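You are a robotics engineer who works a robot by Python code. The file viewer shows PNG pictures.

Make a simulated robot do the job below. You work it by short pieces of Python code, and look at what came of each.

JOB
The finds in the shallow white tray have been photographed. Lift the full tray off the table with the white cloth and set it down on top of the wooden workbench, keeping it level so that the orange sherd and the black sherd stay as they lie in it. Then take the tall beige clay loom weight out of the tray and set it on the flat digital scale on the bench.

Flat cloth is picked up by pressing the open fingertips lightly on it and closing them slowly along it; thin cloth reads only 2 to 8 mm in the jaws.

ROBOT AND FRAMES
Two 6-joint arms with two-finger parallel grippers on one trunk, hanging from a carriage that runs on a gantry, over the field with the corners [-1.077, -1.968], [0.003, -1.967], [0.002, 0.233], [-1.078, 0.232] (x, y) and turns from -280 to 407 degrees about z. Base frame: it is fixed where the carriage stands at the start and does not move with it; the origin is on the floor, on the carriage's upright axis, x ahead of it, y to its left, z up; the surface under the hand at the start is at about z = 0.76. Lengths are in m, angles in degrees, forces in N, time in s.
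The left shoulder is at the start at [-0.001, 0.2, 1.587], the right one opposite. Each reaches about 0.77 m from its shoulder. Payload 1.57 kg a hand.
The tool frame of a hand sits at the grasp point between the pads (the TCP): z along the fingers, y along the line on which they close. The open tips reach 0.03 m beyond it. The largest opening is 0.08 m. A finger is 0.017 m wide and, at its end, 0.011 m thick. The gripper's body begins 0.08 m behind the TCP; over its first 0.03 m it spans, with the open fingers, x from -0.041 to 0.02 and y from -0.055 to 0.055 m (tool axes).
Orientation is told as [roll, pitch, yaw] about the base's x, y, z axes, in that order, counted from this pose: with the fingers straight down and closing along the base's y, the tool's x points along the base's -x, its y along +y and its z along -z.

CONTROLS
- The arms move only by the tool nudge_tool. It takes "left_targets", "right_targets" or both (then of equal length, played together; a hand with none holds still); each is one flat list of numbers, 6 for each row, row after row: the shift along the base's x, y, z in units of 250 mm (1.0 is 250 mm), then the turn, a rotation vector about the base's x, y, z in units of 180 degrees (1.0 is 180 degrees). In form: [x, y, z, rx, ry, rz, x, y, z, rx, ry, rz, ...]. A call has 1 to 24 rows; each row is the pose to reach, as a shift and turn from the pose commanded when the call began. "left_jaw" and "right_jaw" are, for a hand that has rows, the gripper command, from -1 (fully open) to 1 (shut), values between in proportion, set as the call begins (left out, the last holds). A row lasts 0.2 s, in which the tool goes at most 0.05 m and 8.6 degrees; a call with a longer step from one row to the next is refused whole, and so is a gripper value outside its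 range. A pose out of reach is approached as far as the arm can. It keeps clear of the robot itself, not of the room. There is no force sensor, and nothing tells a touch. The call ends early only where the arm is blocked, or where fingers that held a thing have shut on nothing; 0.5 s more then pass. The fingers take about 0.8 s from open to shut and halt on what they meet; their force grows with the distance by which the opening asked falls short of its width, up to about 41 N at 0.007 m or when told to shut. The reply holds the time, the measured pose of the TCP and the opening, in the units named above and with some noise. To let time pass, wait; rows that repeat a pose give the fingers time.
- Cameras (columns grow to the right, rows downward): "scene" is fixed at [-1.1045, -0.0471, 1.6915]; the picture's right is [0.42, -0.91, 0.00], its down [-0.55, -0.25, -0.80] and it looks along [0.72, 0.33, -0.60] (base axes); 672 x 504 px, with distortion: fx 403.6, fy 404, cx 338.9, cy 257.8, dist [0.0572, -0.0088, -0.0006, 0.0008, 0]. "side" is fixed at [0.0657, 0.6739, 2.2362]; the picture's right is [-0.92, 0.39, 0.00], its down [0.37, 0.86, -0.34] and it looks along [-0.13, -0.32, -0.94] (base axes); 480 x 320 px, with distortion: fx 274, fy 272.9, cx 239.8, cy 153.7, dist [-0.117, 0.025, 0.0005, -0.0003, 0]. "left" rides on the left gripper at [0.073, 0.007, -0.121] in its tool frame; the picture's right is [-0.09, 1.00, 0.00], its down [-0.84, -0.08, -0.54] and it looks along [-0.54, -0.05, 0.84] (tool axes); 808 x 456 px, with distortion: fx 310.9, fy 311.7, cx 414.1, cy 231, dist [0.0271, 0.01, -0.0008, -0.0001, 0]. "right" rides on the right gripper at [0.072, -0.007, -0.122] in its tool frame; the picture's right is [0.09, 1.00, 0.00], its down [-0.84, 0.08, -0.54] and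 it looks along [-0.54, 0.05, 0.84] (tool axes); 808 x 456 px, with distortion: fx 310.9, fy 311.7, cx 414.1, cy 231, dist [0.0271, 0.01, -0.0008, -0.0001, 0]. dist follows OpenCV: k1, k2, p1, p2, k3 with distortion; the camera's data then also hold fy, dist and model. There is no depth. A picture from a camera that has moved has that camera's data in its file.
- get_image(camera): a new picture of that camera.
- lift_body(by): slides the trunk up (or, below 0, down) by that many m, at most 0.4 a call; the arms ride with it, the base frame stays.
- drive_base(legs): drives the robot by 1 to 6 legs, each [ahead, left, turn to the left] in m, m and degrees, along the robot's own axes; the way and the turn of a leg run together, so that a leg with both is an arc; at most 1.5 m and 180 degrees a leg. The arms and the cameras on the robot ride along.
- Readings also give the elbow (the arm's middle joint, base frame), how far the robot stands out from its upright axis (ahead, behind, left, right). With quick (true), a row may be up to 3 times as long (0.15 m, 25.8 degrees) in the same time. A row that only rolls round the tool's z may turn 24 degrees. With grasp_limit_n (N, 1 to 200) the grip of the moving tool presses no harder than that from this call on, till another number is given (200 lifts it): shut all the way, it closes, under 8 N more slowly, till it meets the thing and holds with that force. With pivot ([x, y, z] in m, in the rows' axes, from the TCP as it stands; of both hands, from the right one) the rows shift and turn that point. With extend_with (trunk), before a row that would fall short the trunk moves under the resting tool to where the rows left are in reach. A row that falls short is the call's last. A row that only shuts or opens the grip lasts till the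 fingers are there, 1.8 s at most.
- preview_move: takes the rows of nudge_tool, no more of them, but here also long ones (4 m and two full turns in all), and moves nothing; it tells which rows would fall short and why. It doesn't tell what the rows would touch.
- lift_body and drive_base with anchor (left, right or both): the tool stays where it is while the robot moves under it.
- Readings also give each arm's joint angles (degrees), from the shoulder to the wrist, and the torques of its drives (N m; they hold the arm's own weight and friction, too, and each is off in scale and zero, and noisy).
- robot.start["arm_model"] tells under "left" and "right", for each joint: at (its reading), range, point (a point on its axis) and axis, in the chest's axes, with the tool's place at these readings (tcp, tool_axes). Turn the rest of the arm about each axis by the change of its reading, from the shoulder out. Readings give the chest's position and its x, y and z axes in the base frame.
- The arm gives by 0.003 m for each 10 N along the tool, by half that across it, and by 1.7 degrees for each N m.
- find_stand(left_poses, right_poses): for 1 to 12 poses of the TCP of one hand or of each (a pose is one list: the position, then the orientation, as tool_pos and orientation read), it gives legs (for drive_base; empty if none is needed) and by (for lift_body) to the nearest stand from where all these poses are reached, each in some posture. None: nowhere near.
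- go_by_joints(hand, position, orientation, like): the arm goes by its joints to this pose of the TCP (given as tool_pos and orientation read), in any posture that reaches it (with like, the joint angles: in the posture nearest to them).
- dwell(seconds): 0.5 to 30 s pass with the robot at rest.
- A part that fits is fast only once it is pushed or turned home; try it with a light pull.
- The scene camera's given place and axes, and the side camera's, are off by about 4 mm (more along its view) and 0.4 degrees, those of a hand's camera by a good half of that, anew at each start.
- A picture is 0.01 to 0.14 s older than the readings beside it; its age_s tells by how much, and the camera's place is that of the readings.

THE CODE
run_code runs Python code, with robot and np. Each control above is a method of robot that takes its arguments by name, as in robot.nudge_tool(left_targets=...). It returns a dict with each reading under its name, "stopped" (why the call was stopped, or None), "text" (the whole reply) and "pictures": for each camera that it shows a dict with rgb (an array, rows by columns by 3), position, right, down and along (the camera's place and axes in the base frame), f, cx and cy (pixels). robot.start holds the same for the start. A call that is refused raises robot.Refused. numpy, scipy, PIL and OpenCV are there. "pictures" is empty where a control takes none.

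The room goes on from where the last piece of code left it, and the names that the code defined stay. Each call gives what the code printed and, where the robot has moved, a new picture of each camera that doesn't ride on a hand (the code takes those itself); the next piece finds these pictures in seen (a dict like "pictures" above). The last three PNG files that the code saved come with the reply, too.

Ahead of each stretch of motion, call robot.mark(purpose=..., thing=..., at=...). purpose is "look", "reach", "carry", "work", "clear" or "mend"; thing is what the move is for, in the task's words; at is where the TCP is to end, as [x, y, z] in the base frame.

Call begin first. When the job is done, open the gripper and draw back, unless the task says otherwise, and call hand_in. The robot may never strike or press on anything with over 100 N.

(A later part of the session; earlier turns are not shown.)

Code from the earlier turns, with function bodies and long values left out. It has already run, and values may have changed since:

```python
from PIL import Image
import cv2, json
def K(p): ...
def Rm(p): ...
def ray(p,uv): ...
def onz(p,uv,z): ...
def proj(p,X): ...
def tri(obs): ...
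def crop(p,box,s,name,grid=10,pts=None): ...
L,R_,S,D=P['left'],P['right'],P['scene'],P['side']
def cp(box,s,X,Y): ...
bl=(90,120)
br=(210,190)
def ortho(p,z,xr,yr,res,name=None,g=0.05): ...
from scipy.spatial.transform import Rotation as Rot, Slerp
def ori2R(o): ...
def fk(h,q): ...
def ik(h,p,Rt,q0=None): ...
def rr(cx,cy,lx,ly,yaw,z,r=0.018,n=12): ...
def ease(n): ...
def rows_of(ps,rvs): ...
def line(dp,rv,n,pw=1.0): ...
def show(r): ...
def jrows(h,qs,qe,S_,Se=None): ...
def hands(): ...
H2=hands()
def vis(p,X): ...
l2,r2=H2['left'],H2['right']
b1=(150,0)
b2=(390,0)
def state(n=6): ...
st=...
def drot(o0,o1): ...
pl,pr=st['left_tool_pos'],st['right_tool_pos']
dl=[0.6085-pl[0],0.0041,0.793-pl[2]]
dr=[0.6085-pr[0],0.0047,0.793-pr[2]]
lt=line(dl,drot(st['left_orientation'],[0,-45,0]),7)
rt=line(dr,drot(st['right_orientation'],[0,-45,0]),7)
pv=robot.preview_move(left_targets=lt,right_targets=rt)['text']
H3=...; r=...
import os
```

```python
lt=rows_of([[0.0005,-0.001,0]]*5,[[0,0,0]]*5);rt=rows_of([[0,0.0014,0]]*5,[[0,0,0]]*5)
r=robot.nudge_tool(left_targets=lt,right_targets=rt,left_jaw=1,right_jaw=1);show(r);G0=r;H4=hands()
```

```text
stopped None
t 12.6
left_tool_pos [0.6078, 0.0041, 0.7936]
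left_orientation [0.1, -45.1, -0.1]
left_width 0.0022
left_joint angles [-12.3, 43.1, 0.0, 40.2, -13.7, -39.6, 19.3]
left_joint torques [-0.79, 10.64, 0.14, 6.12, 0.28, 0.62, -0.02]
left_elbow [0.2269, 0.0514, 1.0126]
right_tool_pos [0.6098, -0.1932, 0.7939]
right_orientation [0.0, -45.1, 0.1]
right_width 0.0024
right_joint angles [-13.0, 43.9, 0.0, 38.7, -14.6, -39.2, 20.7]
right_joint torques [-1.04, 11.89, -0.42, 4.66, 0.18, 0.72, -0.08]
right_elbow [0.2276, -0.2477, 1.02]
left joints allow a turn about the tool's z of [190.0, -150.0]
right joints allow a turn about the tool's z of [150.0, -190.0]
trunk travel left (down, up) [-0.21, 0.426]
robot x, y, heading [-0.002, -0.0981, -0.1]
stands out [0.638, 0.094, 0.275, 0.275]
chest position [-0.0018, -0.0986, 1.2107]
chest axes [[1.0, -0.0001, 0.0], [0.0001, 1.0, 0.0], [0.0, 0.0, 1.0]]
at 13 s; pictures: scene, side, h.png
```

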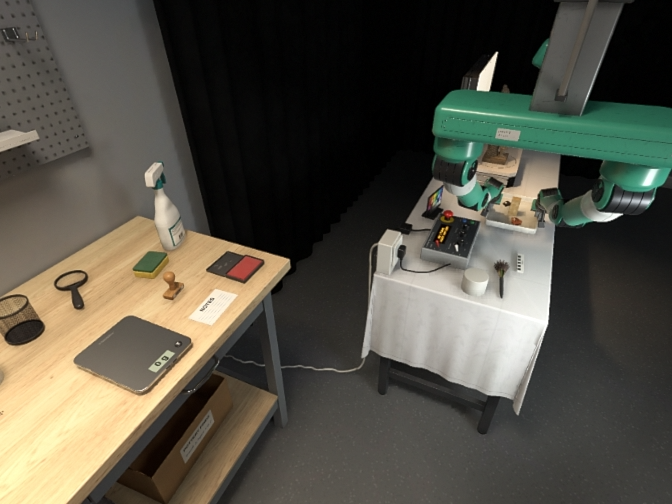

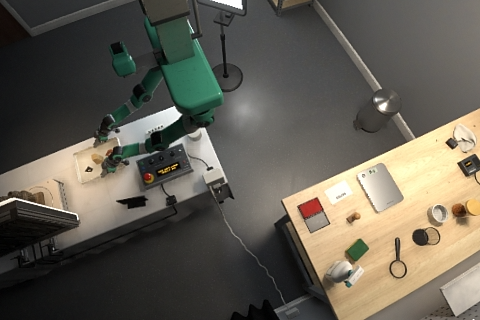

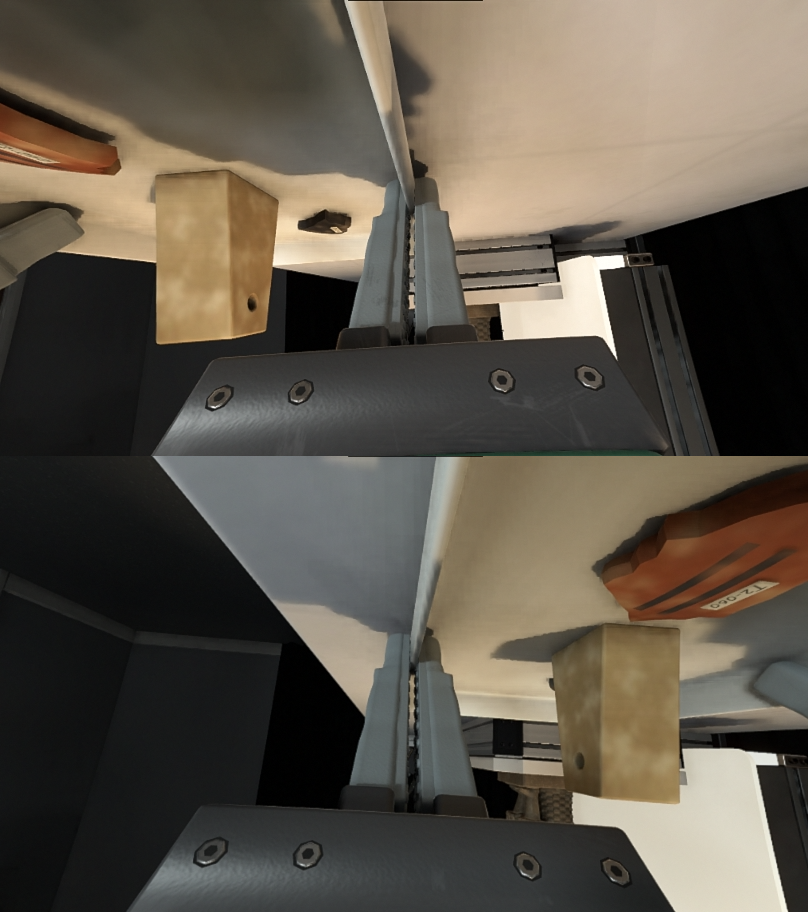

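```python
def shift(A,B,box):
    x0,y0,x1,y1=box;g=lambda p:cv2.Laplacian(cv2.GaussianBlur(cv2.cvtColor(p['rgb'],cv2.COLOR_RGB2GRAY).astype('f'),(0,0),1.5),-1)
    a,b=g(A),g(B);m=25
    res=cv2.matchTemplate(b[y0-m:y1+m,x0-m:x1+m],a[y0:y1,x0:x1],cv2.TM_CCOEFF_NORMED);_,v,_,l=cv2.minMaxLoc(res)
    return l[0]-m,l[1]-m,round(v,2)
def check(H): return [shift(H4['left'],H['left'],(295,205,355,238)),shift(H4['left'],H['left'],(238,288,264,316)),shift(H4['right'],H['right'],(630,90,780,160))]
robot.mark(purpose='carry',thing='shallow white tray',at=[-0.88,0.675,0.934])
r=robot.lift_body(by=0.02);H5=hands();ck=check(H5);print(ck,r['left_width'],r['right_width'])
if all(abs(c[0])<=3 and abs(c[1])<=3 for c in ck) and not r['stopped']:
    r=robot.lift_body(by=0.25);H5=hands();print(check(H5))
show(r)
```

```text
[(0, 0, 0.99), (0, 0, 0.99), (0, 0, 0.96)] 0.0022 0.0024
[(0, 0, 0.97), (0, 0, 0.97), (0, 1, 0.93)]
stopped None
t 17.3
left_tool_pos [0.608, 0.0043, 1.0624]
left_orientation [0.3, -45.0, -0.1]
left_width 0.0022
left_joint angles [-12.3, 43.2, 0.0, 39.8, -14.0, -39.5, 19.6]
left_joint torques [-1.39, 11.87, 0.04, 8.02, 0.44, 1.06, 0.02]
left_elbow [0.2219, 0.0549, 1.284]
right_tool_pos [0.6082, -0.1945, 1.0623]
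right_orientation [0.2, -45.0, -0.1]
right_width 0.0024
right_joint angles [-13.0, 44.2, 0.0, 37.8, -14.6, -38.6, 20.8]
right_joint torques [-1.59, 13.99, -0.46, 6.1, 0.21, 1.24, -0.14]
right_elbow [0.2275, -0.2448, 1.2856]
trunk travel left (down, up) [-0.48, 0.156]
robot x, y, heading [-0.002, -0.0981, -0.1]
stands out [0.637, 0.094, 0.275, 0.275]
chest position [-0.0018, -0.0982, 1.4799]
chest axes [[1.0, -0.0001, -0.0003], [0.0001, 1.0, 0.0], [0.0003, 0.0, 1.0]]
at 17 s; pictures: scene, side, h.png
```

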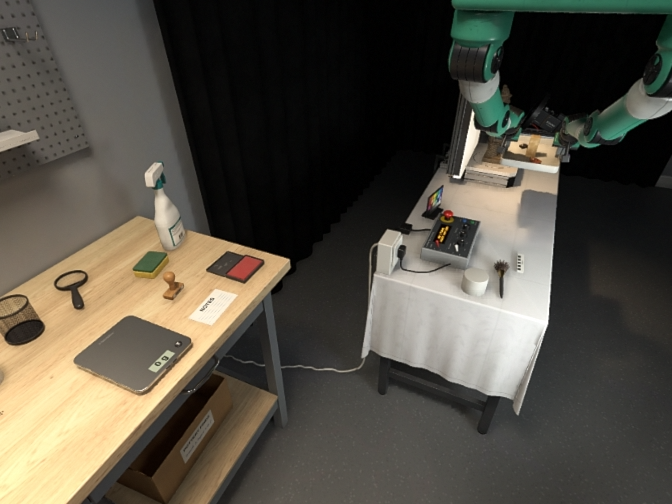

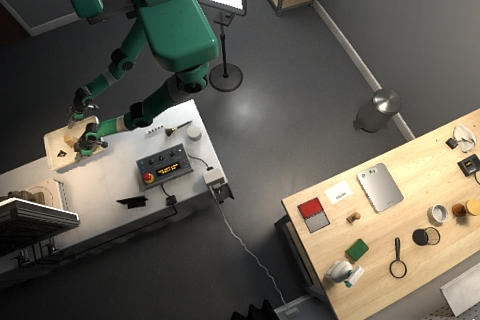

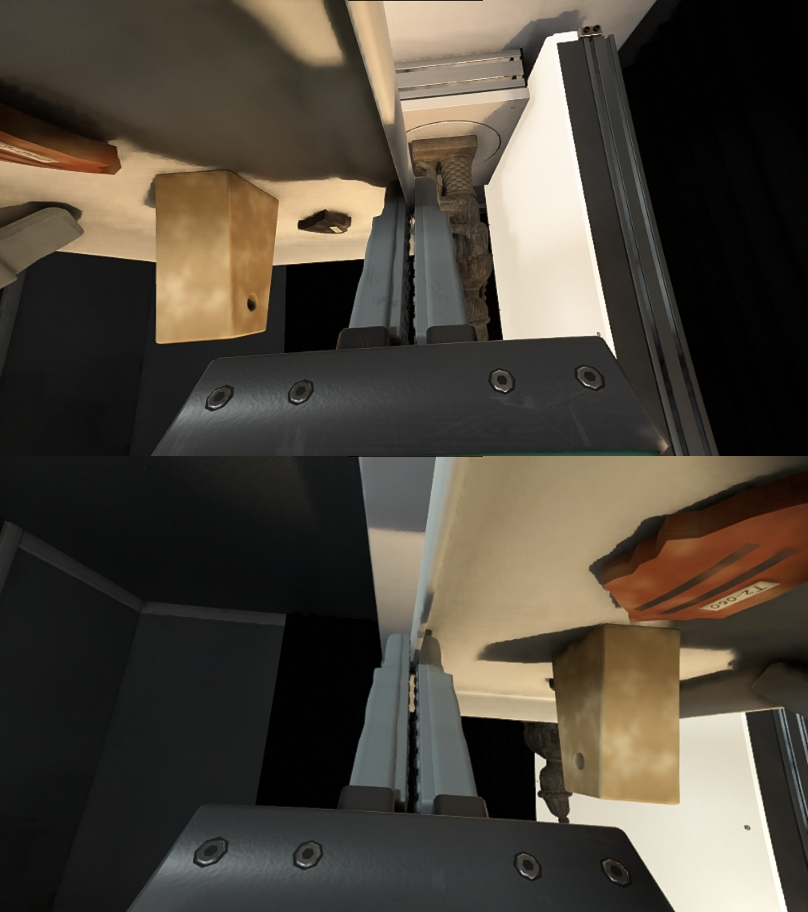

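```python
def R2(a): a=np.radians(a);return np.array([[np.cos(a),-np.sin(a)],[np.sin(a),np.cos(a)]])
def leg(p0,p1):
    th=p1[2]-p0[2];d=R2(-p0[2]-th/2)@(np.array(p1[:2])-np.array(p0[:2]))/np.sinc(th/360)
    return [float(d[0]),float(d[1]),float(th)]
def sweep(p0,lg):
    return [np.r_[np.array(p0[:2])+R2(p0[2]+lg[2]*s/2)@np.array(lg[:2])*s*np.sinc(lg[2]*s/360),p0[2]+lg[2]*s] for s in np.linspace(0,1,21)]
def clear(path,pt):
    o=[]
    for p in path:
        q=R2(-p[2])@(np.array(pt)-p[:2]);o.append(np.hypot(max(q[0]-0.767,0,0.2-q[0]),max(abs(q[1])-0.12,0)))
    return round(min(o),3)
p0=r['robot x, y, heading'];pm=[-0.52,-0.07,45];pe=[-0.97,0.068,90]
path=sweep(p0,leg(p0,pm))+sweep(pm,leg(pm,pe))
print('panel',clear(path,(0.82,0.17)),'bottle',clear(path,(-0.3,0.93)),'pens',clear(path,(-0.77,0.98)),leg(p0,pm))
r=robot.drive_base(legs=[leg(p0,pm)]);show(r);H6=hands();print(check(H6))
```

```text
panel 0.134 bottle 0.206 pens 0.142 [-0.48031603096781866, 0.22966611334646264, 45.1]
stopped None
t 20.4
left_tool_pos [-0.1462, 0.4285, 1.0629]
left_orientation [0.2, -45.0, 43.5]
left_width 0.0022
left_joint angles [-12.3, 43.2, 0.0, 39.9, -13.9, -39.5, 19.5]
left_joint torques [-1.33, 12.62, 0.12, 7.22, 0.26, 1.07, 0.05]
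left_elbow [-0.4566, 0.2021, 1.2824]
right_tool_pos [-0.0105, 0.2868, 1.0615]
right_orientation [0.2, -45.0, 43.7]
right_width 0.0024
right_joint angles [-13.0, 44.1, 0.0, 38.0, -14.6, -38.7, 20.8]
right_joint torques [-1.64, 14.69, -0.43, 5.89, 0.25, 1.36, -0.12]
right_elbow [-0.2497, -0.0137, 1.287]
trunk travel left (down, up) [-0.481, 0.155]
robot x, y, heading [-0.5128, -0.0658, 43.7]
stands out [0.637, 0.094, 0.275, 0.275]
chest position [-0.516, -0.0657, 1.481]
chest axes [[0.7232, 0.6906, -0.0002], [-0.6906, 0.7232, -0.0001], [0.0001, 0.0002, 1.0]]
[(0, 0, 0.95), (0, 0, 0.96), (0, 1, 0.97)]
at 20 s; pictures: scene, side, h.png
```

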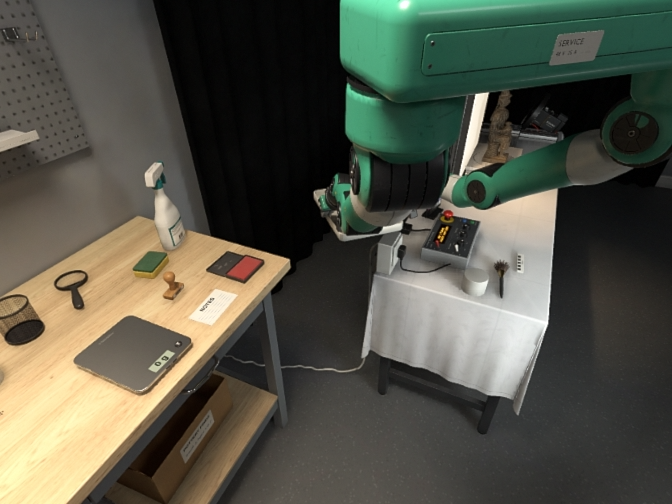

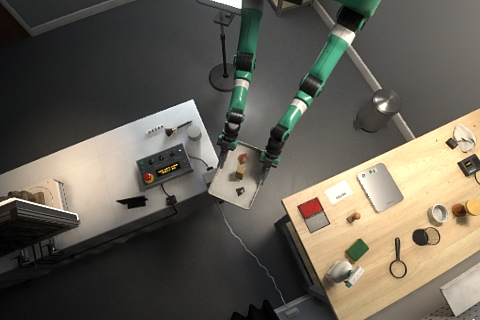

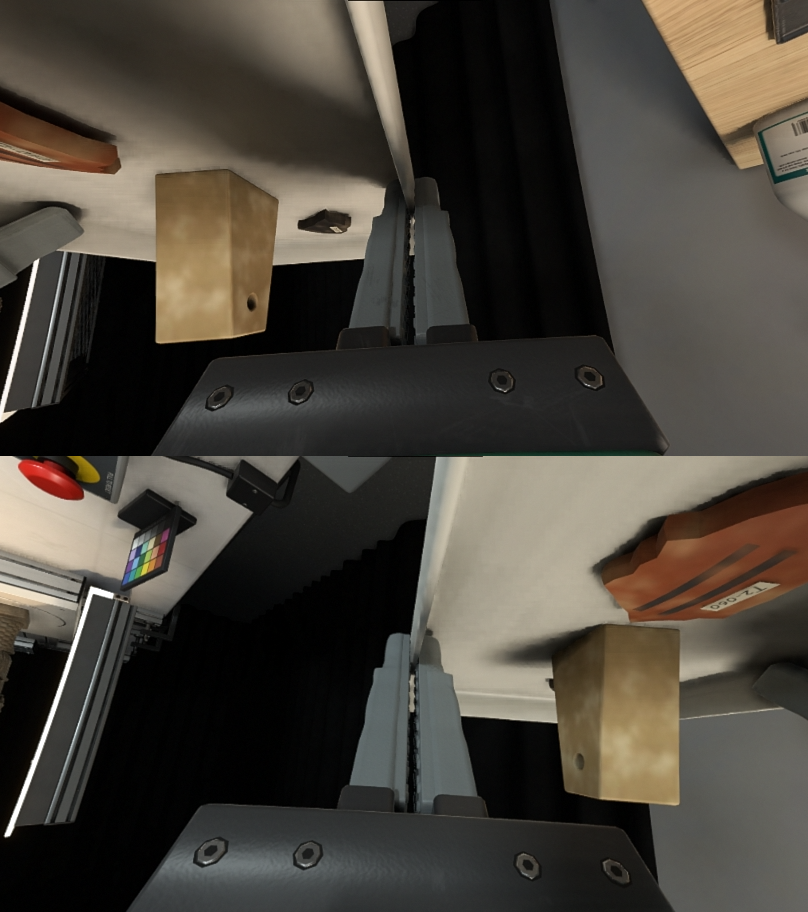

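```python
p0=r['robot x, y, heading'];pe=[-0.975,0.07,90.6]
r=robot.drive_base(legs=[leg(p0,pe)]);show(r);H7=hands();print(check(H7))
```

```text
stopped None
t 23.5
left_tool_pos [-1.0772, 0.6864, 1.0622]
left_orientation [0.3, -45.0, 89.5]
left_width 0.0022
left_joint angles [-12.3, 43.0, 0.0, 40.2, -13.9, -39.7, 19.4]
left_joint torques [0.73, 11.61, 0.16, 7.58, -0.24, 0.91, -0.1]
left_elbow [-1.1279, 0.3047, 1.2829]
right_tool_pos [-0.8806, 0.6853, 1.0618]
right_orientation [0.3, -45.0, 89.4]
right_width 0.0024
right_joint angles [-13.0, 44.1, 0.0, 38.0, -14.4, -38.7, 20.7]
right_joint torques [0.57, 14.04, -0.33, 5.94, -0.46, 0.96, -0.09]
right_elbow [-0.8319, 0.3036, 1.289]
trunk travel left (down, up) [-0.481, 0.155]
robot x, y, heading [-0.9818, 0.0783, 89.8]
stands out [0.637, 0.094, 0.275, 0.275]
chest position [-0.9805, 0.077, 1.4811]
chest axes [[0.0093, 1.0, -0.0003], [-1.0, 0.0093, 0.0001], [0.0001, 0.0003, 1.0]]
[(0, 0, 0.92), (0, -1, 0.92), (0, 1, 0.88)]
at 24 s; pictures: scene, side, h.png
```

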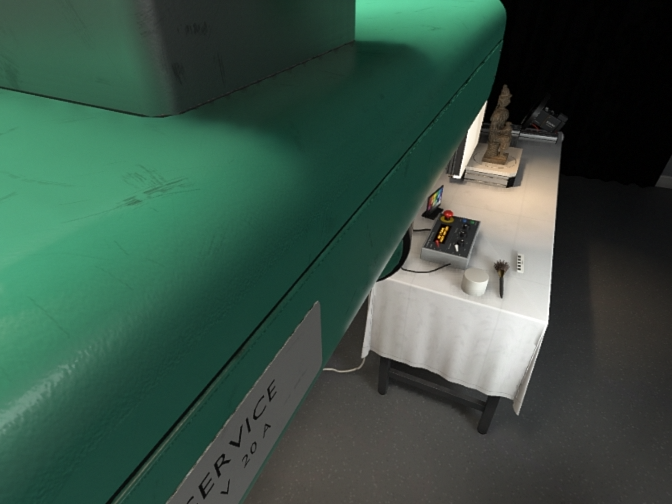

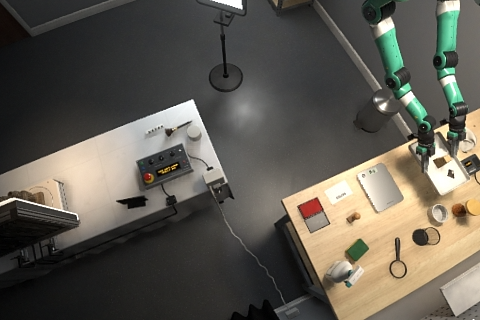

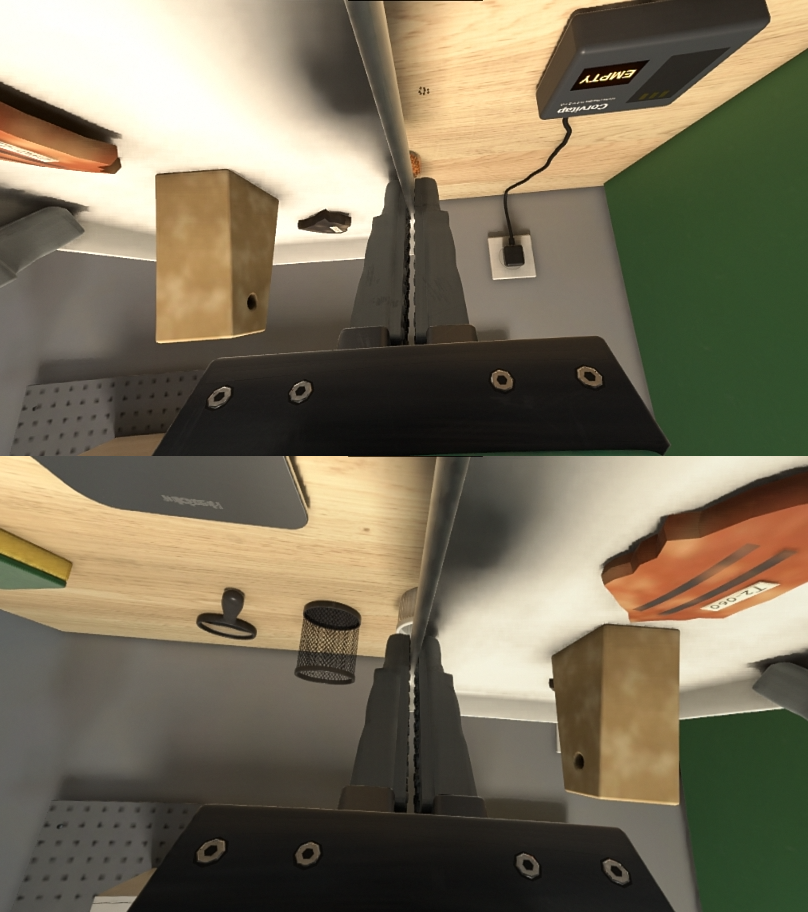

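```python
r=robot.lift_body(by=-0.10);show(r);H8=hands();print(check(H8))
a=ortho(H7['left'],0.90,(-1.30,-1.05),(0.70,0.95),0.0005);b=ortho(H8['left'],0.90,(-1.30,-1.05),(0.70,0.95),0.0005)
c=ortho(H7['right'],0.90,(-0.90,-0.65),(0.70,0.95),0.0005);d=ortho(H8['right'],0.90,(-0.90,-0.65),(0.70,0.95),0.0005)
Image.fromarray(np.vstack([np.hstack([a[:500,:500],b[:500,:500]]),np.hstack([c[:500,:500],d[:500,:500]])])).save('a.png')
```

```text
stopped None
t 25.4
left_tool_pos [-1.078, 0.6864, 0.9631]
left_orientation [0.2, -45.0, 89.5]
left_width 0.0022
left_joint angles [-12.3, 42.9, 0.0, 40.4, -14.0, -39.7, 19.6]
left_joint torques [0.33, 12.21, 0.05, 7.01, -0.37, 0.88, -0.05]
left_elbow [-1.1293, 0.3028, 1.1851]
right_tool_pos [-0.881, 0.6865, 0.9626]
right_orientation [0.2, -45.0, 89.5]
right_width 0.0024
right_joint angles [-13.0, 44.0, 0.0, 38.0, -14.4, -38.6, 20.6]
right_joint torques [1.12, 14.5, -0.36, 5.72, -0.3, 1.18, -0.14]
right_elbow [-0.8334, 0.3048, 1.1889]
trunk travel left (down, up) [-0.381, 0.255]
robot x, y, heading [-0.9822, 0.0783, 89.8]
stands out [0.637, 0.094, 0.275, 0.275]
chest position [-0.9814, 0.0753, 1.3819]
chest axes [[0.009, 1.0, -0.0003], [-1.0, 0.009, 0.0], [0.0, 0.0003, 1.0]]
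[(0, 0, 0.93), (0, -1, 0.92), (0, 1, 0.88)]
at 25 s; pictures: scene, side, h.png, a.png
```

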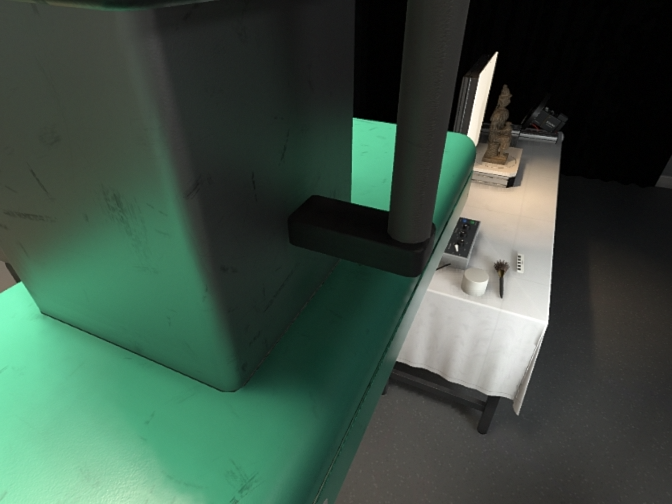

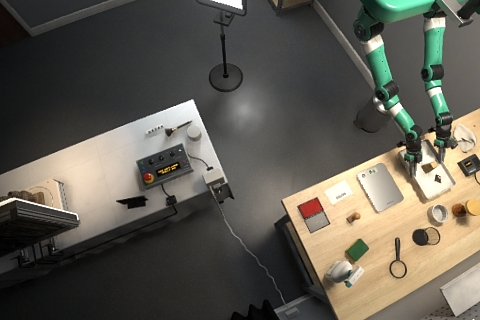

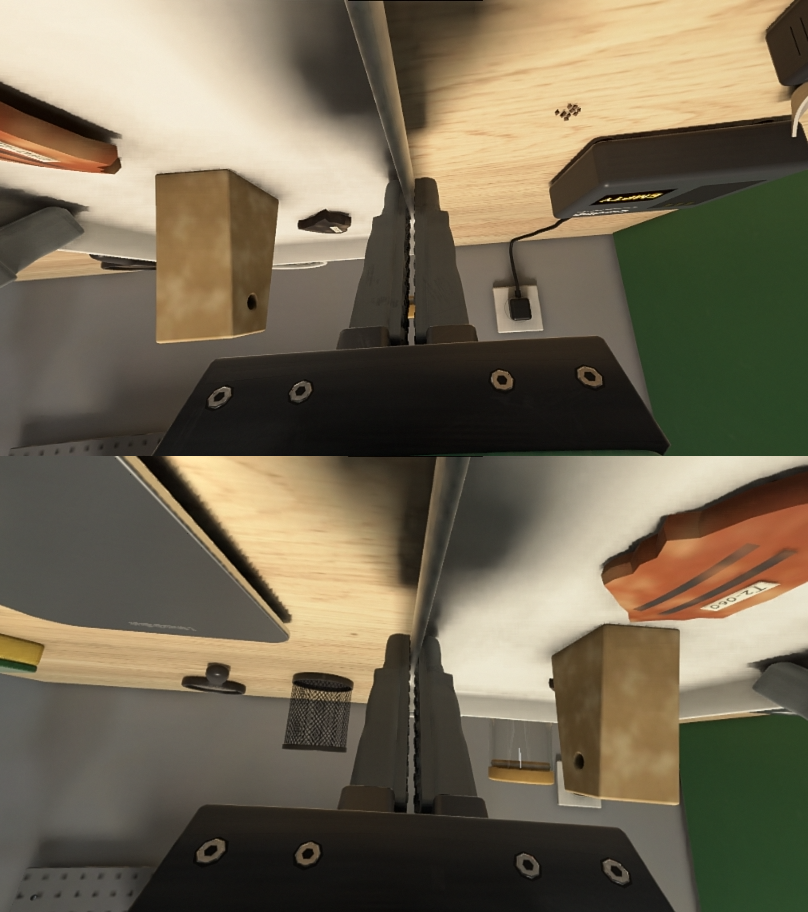

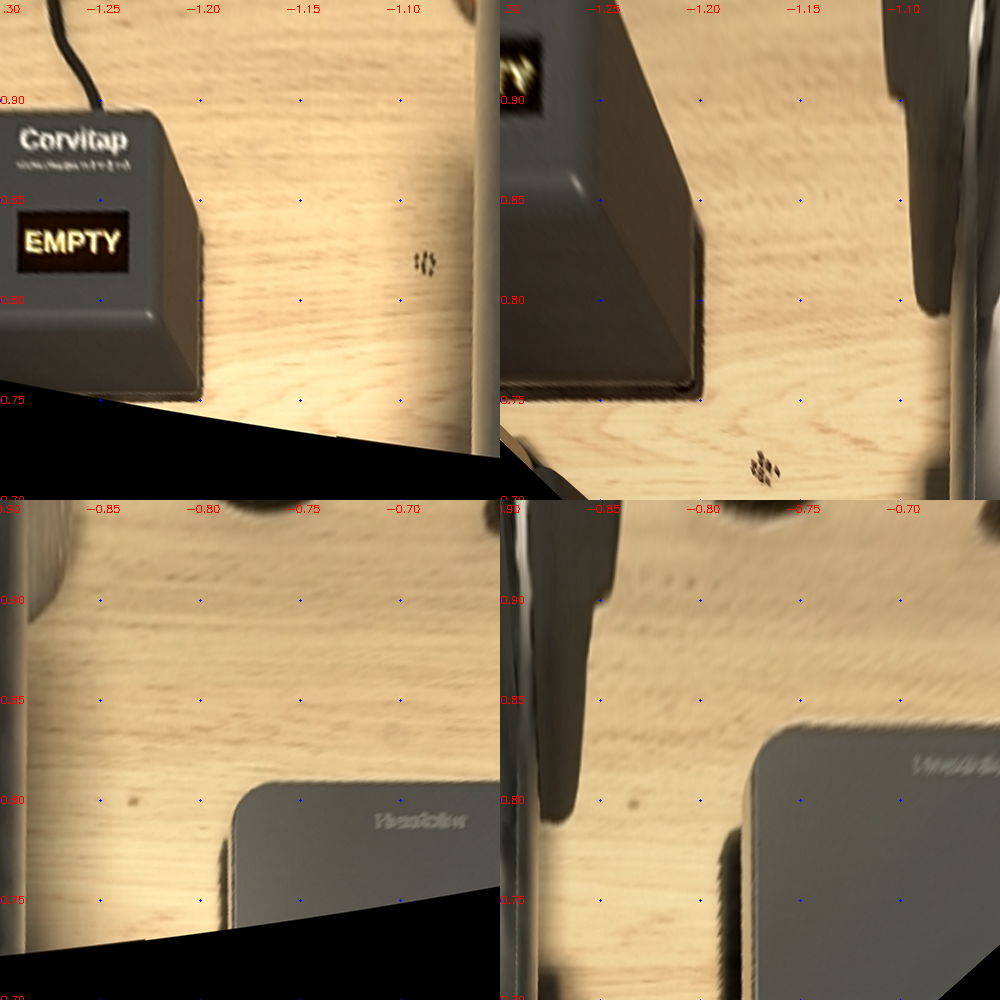

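```python
r=robot.lift_body(by=-0.031);show(r);H9=hands();print(check(H9))
```

```text
stopped None
t 26.6
left_tool_pos [-1.0777, 0.6878, 0.9337]
left_orientation [0.0, -45.4, 89.6]
left_width 0.0022
left_joint angles [-12.2, 42.8, 0.0, 40.7, -13.8, -39.7, 19.5]
left_joint torques [0.24, 8.95, 0.05, 5.1, -0.24, 0.26, -0.07]
left_elbow [-1.1324, 0.3023, 1.1501]
right_tool_pos [-0.8816, 0.6867, 0.9346]
right_orientation [0.0, -45.3, 89.7]
right_width 0.0024
right_joint angles [-13.0, 44.0, 0.0, 38.6, -14.5, -38.8, 20.6]
right_joint torques [0.59, 10.64, -0.36, 4.32, -0.17, 0.36, 0.03]
right_elbow [-0.8302, 0.304, 1.1598]
trunk travel left (down, up) [-0.35, 0.286]
robot x, y, heading [-0.9822, 0.0783, 89.8]
stands out [0.639, 0.094, 0.275, 0.275]
chest position [-0.9815, 0.0775, 1.3512]
chest axes [[0.009, 1.0, 0.0004], [-1.0, 0.009, 0.0], [0.0, -0.0004, 1.0]]
[(0, 0, 0.96), (0, -1, 0.92), (0, 0, 0.86)]
at 28 s; pictures: scene, side, h.png
```

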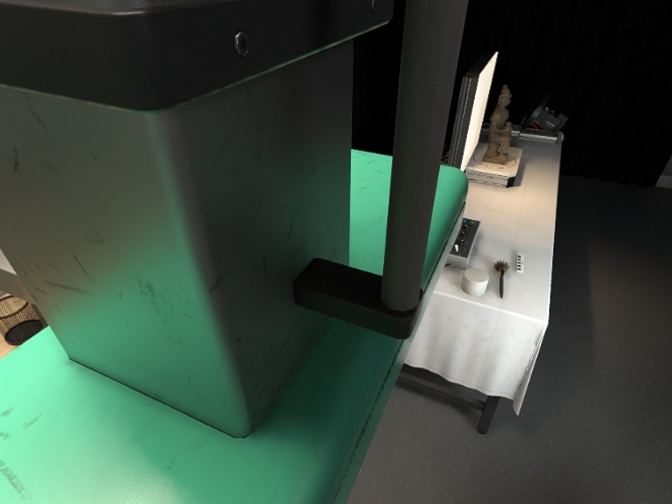

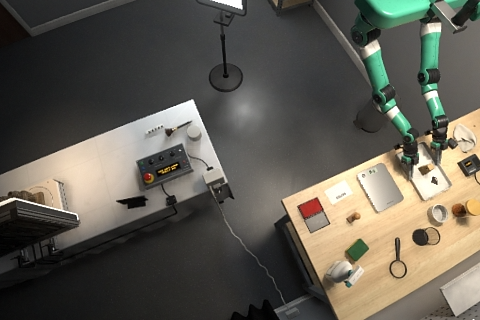

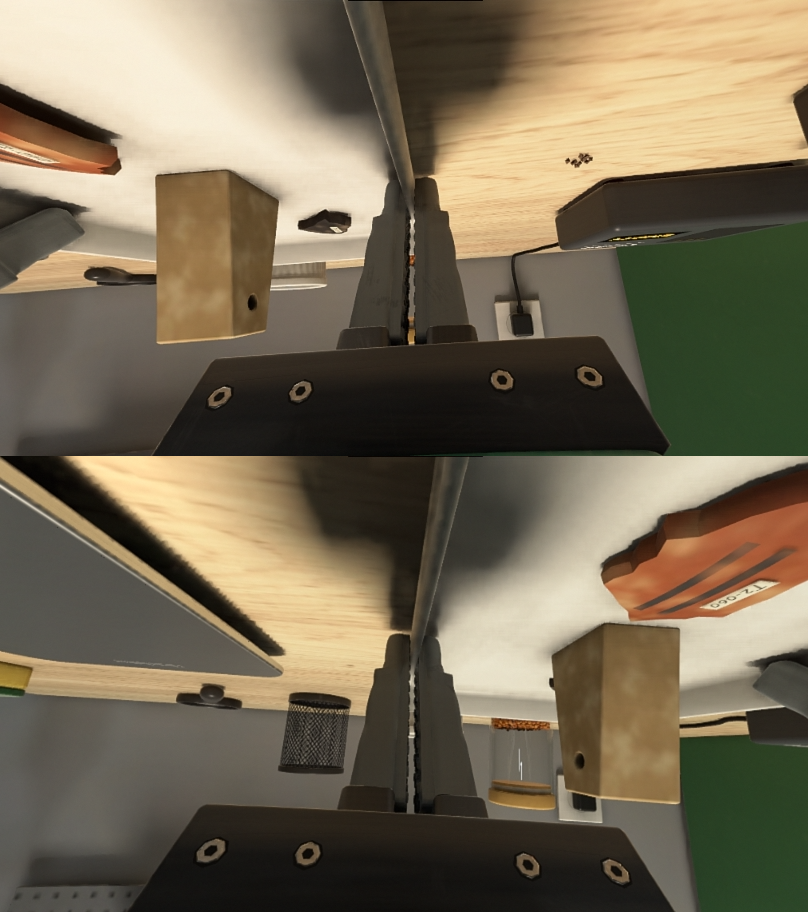

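```python
from scipy.interpolate import PchipInterpolator
def path_rows(cur_p,cur_o,keys,n,hold=0):
    # keys: list of (t,pos,ori) with t in (0,1]
    t=[0]+[k[0] for k in keys]
    V=[np.zeros(6)]+[np.r_[np.array(k[1])-np.array(cur_p),drot(cur_o,k[2])] for k in keys]
    W=PchipInterpolator(t,np.array(V))(ease(n));W=np.vstack([np.zeros((hold,6)),W])
    return rows_of(W[:,:3],W[:,3:])
def sim(h,p,o,rows,chest,head,q):
    Rz=Rot.from_euler('z',head,degrees=True).as_matrix()
    for row in np.array(rows).reshape(-1,6):
        w=np.array(p)+row[:3]*.25
        q,e=ik(h,Rz.T@(w-np.array(chest)),Rz.T@Rot.from_rotvec(row[3:]*np.pi).as_matrix()@ori2R(o),q);print(h,w,q,e)
    return q
pl,ol,pr,orr=r['left_tool_pos'],r['left_orientation'],r['right_tool_pos'],r['right_orientation']
YAW=89.6
lt=path_rows(pl,ol,[(0.5,[pl[0],0.665,0.972],[0,-50,YAW]),(1,[pl[0],0.60,0.995],[0,-58,YAW])],8,3)
rt=path_rows(pr,orr,[(0.5,[pr[0],0.665,0.972],[0,-50,YAW]),(1,[-0.905,0.633,0.987],[0,-54,YAW])],8,3)
sim('left',pl,ol,lt[12:],r['chest position'],89.5,r['left_joint angles'])
q=sim('right',pr,orr,rt[12:],r['chest position'],89.5,r['right_joint angles'])
print(robot.preview_move(left_targets=lt,right_targets=rt)['text'])
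ch2=np.array(r['chest position'])+[-0.075,0,0];og=[0,-52,YAW];pg=[-0.98,0.693,0.956]
t2=path_rows(pg,og,[(0.25,[-0.965,0.693,0.998],og),(0.75,[-0.735,0.688,1.0],og),(1,[-0.708,0.686,0.972],og)],14)
sim('right',pg,og,t2,ch2,89.5,q);
```

```text
left [-1.0777  0.6878  0.9337] [-12.3  42.7   0.   40.8 -13.9 -39.7  19.6] 0.0
left [-1.0777  0.6875  0.9372] [-12.4  42.1   0.   42.8 -13.7 -40.8  19.2] 0.0
left [-1.0777  0.6849  0.9466] [-12.5  39.9   0.   48.8 -13.2 -43.8  18.4] 0.0
left [-1.0777  0.6772  0.9594] [-12.8  36.3   0.   57.8 -13.  -47.7  17.6] 0.0
left [-1.0777  0.665   0.972 ] [-13.4  31.9   0.   67.4 -13.3 -50.8  17.3] 0.0
left [-1.0777  0.6466  0.9823] [-14.2  26.6   0.   77.2 -14.2 -53.   17.5] 0.0
left [-1.0777  0.624   0.9897] [-15.3  21.    0.   86.2 -15.7 -54.   18.3] 0.0
left [-1.0777  0.6065  0.9938] [-16.3  16.9   0.   92.  -17.1 -53.9  19.3] 0.0
left [-1.0777  0.6     0.995 ] [-16.7  15.4   0.   94.  -17.7 -53.8  19.7] 0.0
right [-0.8816  0.6867  0.9346] [-13.1  43.5   0.   39.6 -14.5 -39.4  20.4] 0.0
right [-0.8816  0.6854  0.9383] [-13.1  42.3   0.   42.6 -14.2 -40.8  20. ] 0.0
right [-0.8816  0.6814  0.9482] [-13.3  39.5   0.   49.8 -13.8 -44.2  19.1] 0.0
right [-0.8816  0.6744  0.961 ] [-13.7  36.    0.   58.4 -13.7 -47.7  18.4] 0.0
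right [-0.8816  0.665   0.972 ] [-14.1  32.6   0.   66.1 -13.9 -50.4  18.1] 0.0
right [-0.8861  0.6541  0.9797] [-15.2  29.6   0.   72.2 -15.  -52.1  18.8] 0.0
right [-0.895   0.6435  0.9846] [-16.9  27.2   0.   76.4 -16.8 -53.2  20.5] 0.0
right [-0.9023  0.6358  0.9866] [-18.3  25.8   0.   78.8 -18.2 -53.7  22. ] 0.0
right [-0.905  0.633  0.987] [-18.8  25.2   0.   79.6 -18.8 -53.8  22.6] 0.0
every row is in reach
right [-0.9799  0.693   0.9588] [-16.3  41.2   0.   45.3 -21.1 -37.5  27.2] 0.0
right [-0.9792  0.693   0.9673] [-16.2  40.6   0.   48.6 -19.9 -40.   25.6] 0.0
right [-0.9765  0.693   0.9805] [-15.9  39.8   0.   53.2 -18.1 -43.5  23.2] 0.0
right [-0.9707  0.693   0.9938] [-15.2  39.2   0.   57.7 -16.3 -47.   20.7] 0.0
right [-0.9596  0.693   0.9983] [-13.8  38.4   0.   60.1 -14.5 -48.3  18.3] 0.0
right [-0.9192  0.6923  0.999 ] [ -8.7  36.4   0.   64.2  -9.  -49.3  11.2] 0.0
right [-0.8541  0.691   0.9995] [ -0.3  35.    0.   67.   -0.2 -49.9   0.2] 0.0
right [-0.7874  0.6896  0.9999] [  8.4  35.9   0.   65.3   8.7 -49.9 -10.9] 0.0
right [-0.7424  0.6883  1.    ] [ 14.1  37.9   0.   61.7  14.7 -49.3 -18.6] 0.0
right [-0.7251  0.6875  0.9974] [ 16.2  38.9   0.   59.1  17.2 -48.5 -21.8] 0.0
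right [-0.7145  0.6868  0.9886] [ 17.5  39.6   0.   55.5  19.3 -46.2 -24.7] 0.0
right [-0.7095  0.6864  0.9797] [ 18.1  40.2   0.   52.3  20.8 -43.9 -26.8] 0.0
right [-0.7081  0.6861  0.9739] [ 18.3  40.4   0.   50.4  21.7 -42.4 -27.9] 0.0
right [-0.708  0.686  0.972] [ 18.3  40.5   0.   49.9  21.9 -41.9 -28.2] 0.0
at 33 s; pictures: scene, side
```

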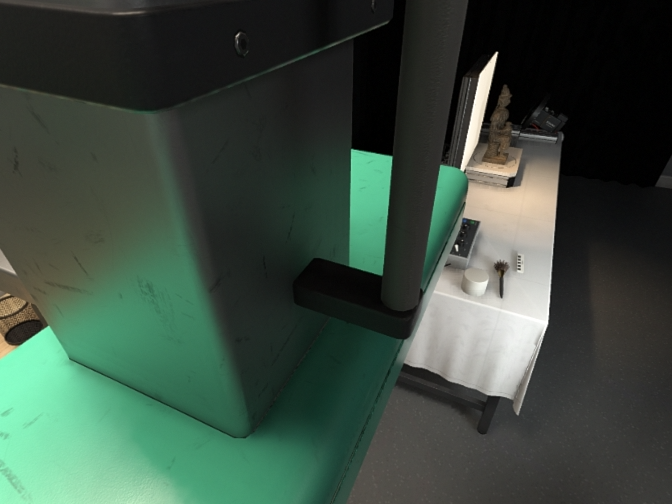

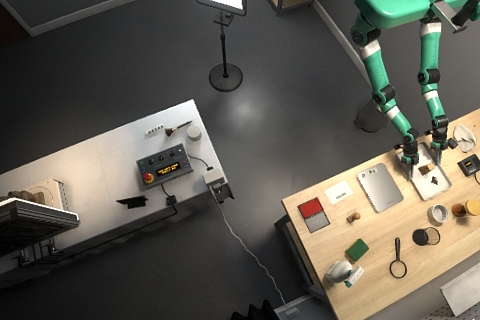

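```python
robot.mark(purpose='clear',thing='shallow white tray',at=[-0.905,0.633,0.987])
r=robot.nudge_tool(left_targets=[0]*6,right_targets=[0]*6,left_jaw=0.1,right_jaw=0.1);print(r['left_width'],r['right_width'],r['t'])
if min(r['left_width'],r['right_width'])>0.02:
    r=robot.nudge_tool(left_targets=lt[18:],right_targets=rt[18:]);show(r)
    if not r['stopped'] and r['right_tool_pos'][2]>0.98 and r['left_tool_pos'][2]>0.98 and r['right_tool_pos'][1]<0.64:
        robot.mark(purpose='reach',thing='tall beige clay loom weight',at=pg)
        r=robot.drive_base(legs=[[0,0.075,0]]);show(r)
H10=hands()
```

```text
0.0362 0.0367 34.3
stopped None
t 36.9
left_tool_pos [-1.0781, 0.5976, 0.9929]
left_orientation [0.2, -57.6, 89.4]
left_width 0.0364
left_joint angles [-16.4, 15.4, 0.0, 94.3, -17.1, -54.6, 19.0]
left_joint torques [0.06, 6.92, 0.06, 6.83, -0.34, 0.71, 0.02]
left_elbow [-1.1464, 0.1862, 1.0683]
right_tool_pos [-0.9038, 0.6338, 0.9845]
right_orientation [0.3, -53.4, 89.5]
right_width 0.0364
right_joint angles [-18.6, 25.6, 0.0, 78.9, -18.2, -53.9, 22.3]
right_joint torques [-0.28, 10.89, -0.46, 5.1, -0.26, 0.92, -0.04]
right_elbow [-0.8304, 0.2283, 1.0889]
left joints allow a turn about the tool's z of [190.0, -150.0]
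right joints allow a turn about the tool's z of [150.0, -190.0]
trunk travel left (down, up) [-0.35, 0.286]
robot x, y, heading [-0.9822, 0.0783, 89.8]
stands out [0.586, 0.094, 0.278, 0.28]
chest position [-0.9816, 0.0772, 1.351]
chest axes [[0.009, 1.0, 0.0], [-1.0, 0.009, 0.0], [0.0, 0.0, 1.0]]
stopped None
t 42.4
left_tool_pos [-1.153, 0.5993, 0.9939]
left_orientation [0.1, -57.5, 89.3]
left_width 0.0364
left_joint angles [-16.4, 15.5, 0.0, 94.2, -17.1, -54.5, 19.1]
left_joint torques [0.27, 7.3, 0.04, 6.34, -0.33, 0.7, 0.0]
left_elbow [-1.2198, 0.1874, 1.0683]
right_tool_pos [-0.977, 0.6339, 0.9845]
right_orientation [0.3, -53.4, 89.4]
right_width 0.0364
right_joint angles [-18.6, 25.5, 0.0, 79.0, -18.1, -53.9, 22.3]
right_joint torques [0.05, 10.46, -0.36, 5.54, -0.19, 0.86, -0.1]
right_elbow [-0.9053, 0.2292, 1.0916]
trunk travel left (down, up) [-0.35, 0.286]
robot x, y, heading [-1.0524, 0.0788, 89.5]
stands out [0.586, 0.094, 0.278, 0.28]
chest position [-1.0561, 0.0774, 1.3515]
chest axes [[0.0105, 0.9999, 0.0], [-0.9999, 0.0105, -0.0001], [-0.0001, 0.0, 1.0]]
at 44 s; pictures: scene, side, h.png
```

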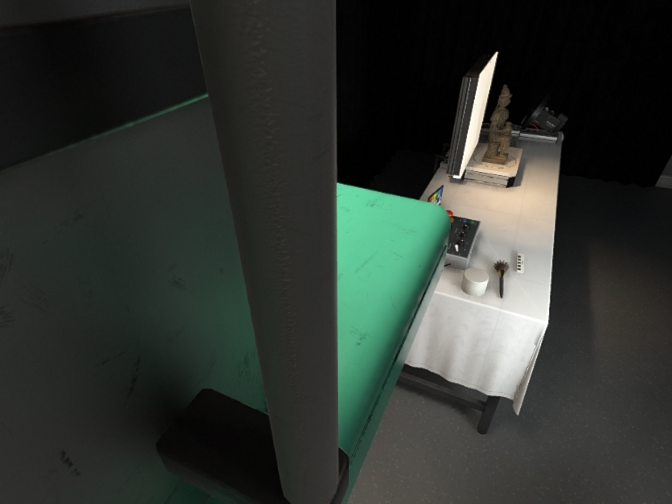

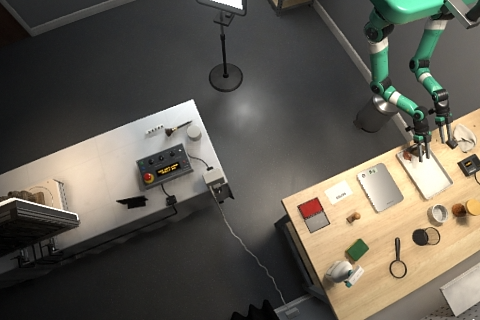

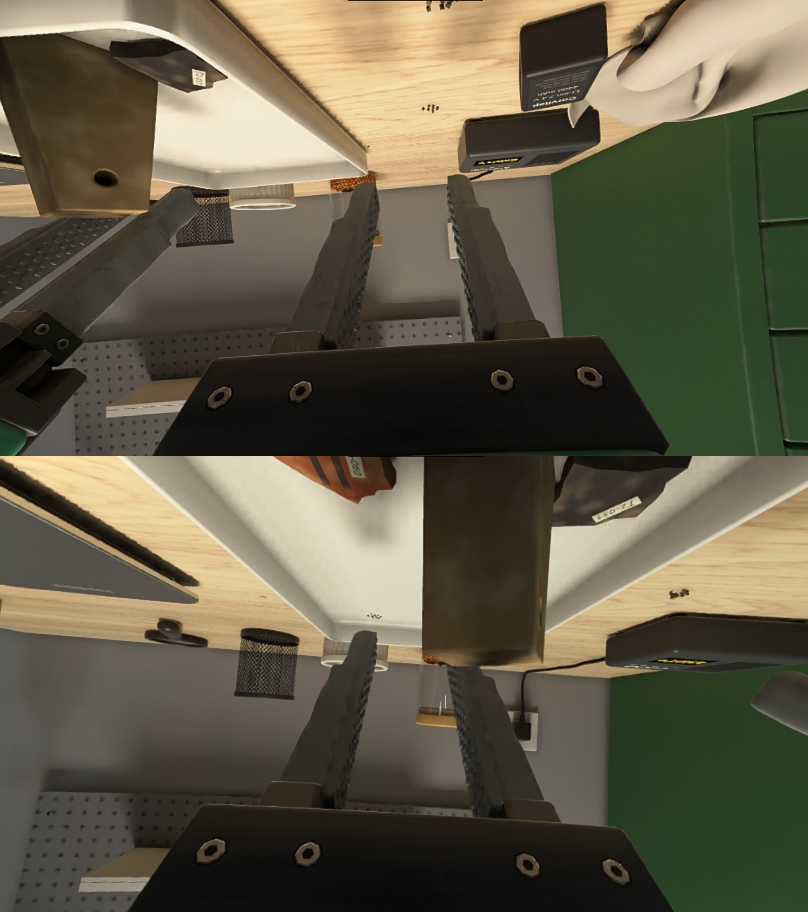

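```python
print(r['text'])
D2=robot.get_image(camera='side')['pictures']['side']
crop(D2,(380,100,480,220),9,'a.png')
Image.fromarray(H10['left']['rgb'][::-1,::-1]).resize((1616,912),Image.BICUBIC).save('b.png')
Image.fromarray(H10['right']['rgb'][::-1,::-1]).resize((1616,912),Image.BICUBIC).save('c.png')
for c in H10: print({k:v for k,v in H10[c].items() if k in('position','along','right','down')})
```

```text
t: 42.4
left_tool_pos: [-1.153, 0.5993, 0.9939]
left_orientation: [0.1, -57.5, 89.3]
left_width: 0.0364
left_joint angles: [-16.4, 15.5, 0.0, 94.2, -17.1, -54.5, 19.1]
left_joint torques: [0.27, 7.3, 0.04, 6.34, -0.33, 0.7, 0.0]
left_elbow: [-1.2198, 0.1874, 1.0683]
right_tool_pos: [-0.977, 0.6339, 0.9845]
right_orientation: [0.3, -53.4, 89.4]
right_width: 0.0364
right_joint angles: [-18.6, 25.5, 0.0, 79.0, -18.1, -53.9, 22.3]
right_joint torques: [0.05, 10.46, -0.36, 5.54, -0.19, 0.86, -0.1]
right_elbow: [-0.9053, 0.2292, 1.0916]
trunk travel left (down, up): [-0.35, 0.286]
robot x, y, heading: [-1.0524, 0.0788, 89.5]
stands out: [0.586, 0.094, 0.278, 0.28]
chest position: [-1.0561, 0.0774, 1.3515]
chest axes: [[0.0105, 0.9999, 0.0], [-0.9999, 0.0105, -0.0001], [-0.0001, 0.0, 1.0]]
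{'position': array([-1.161 ,  0.458 ,  0.9981]), 'right': array([-0.9951,  0.0586,  0.0791]), 'down': array([ 0.0788, -0.0086,  0.9969]), 'along': array([0.0591, 0.9982, 0.004 ])}
{'position': array([-0.9714,  0.4932,  0.9968]), 'right': array([-0.9964, -0.0486, -0.0696]), 'down': array([-0.0726,  0.0653,  0.9953]), 'along': array([-0.0438,  0.9967, -0.0686])}
at 48 s; pictures: a.png, b.png, c.png
```

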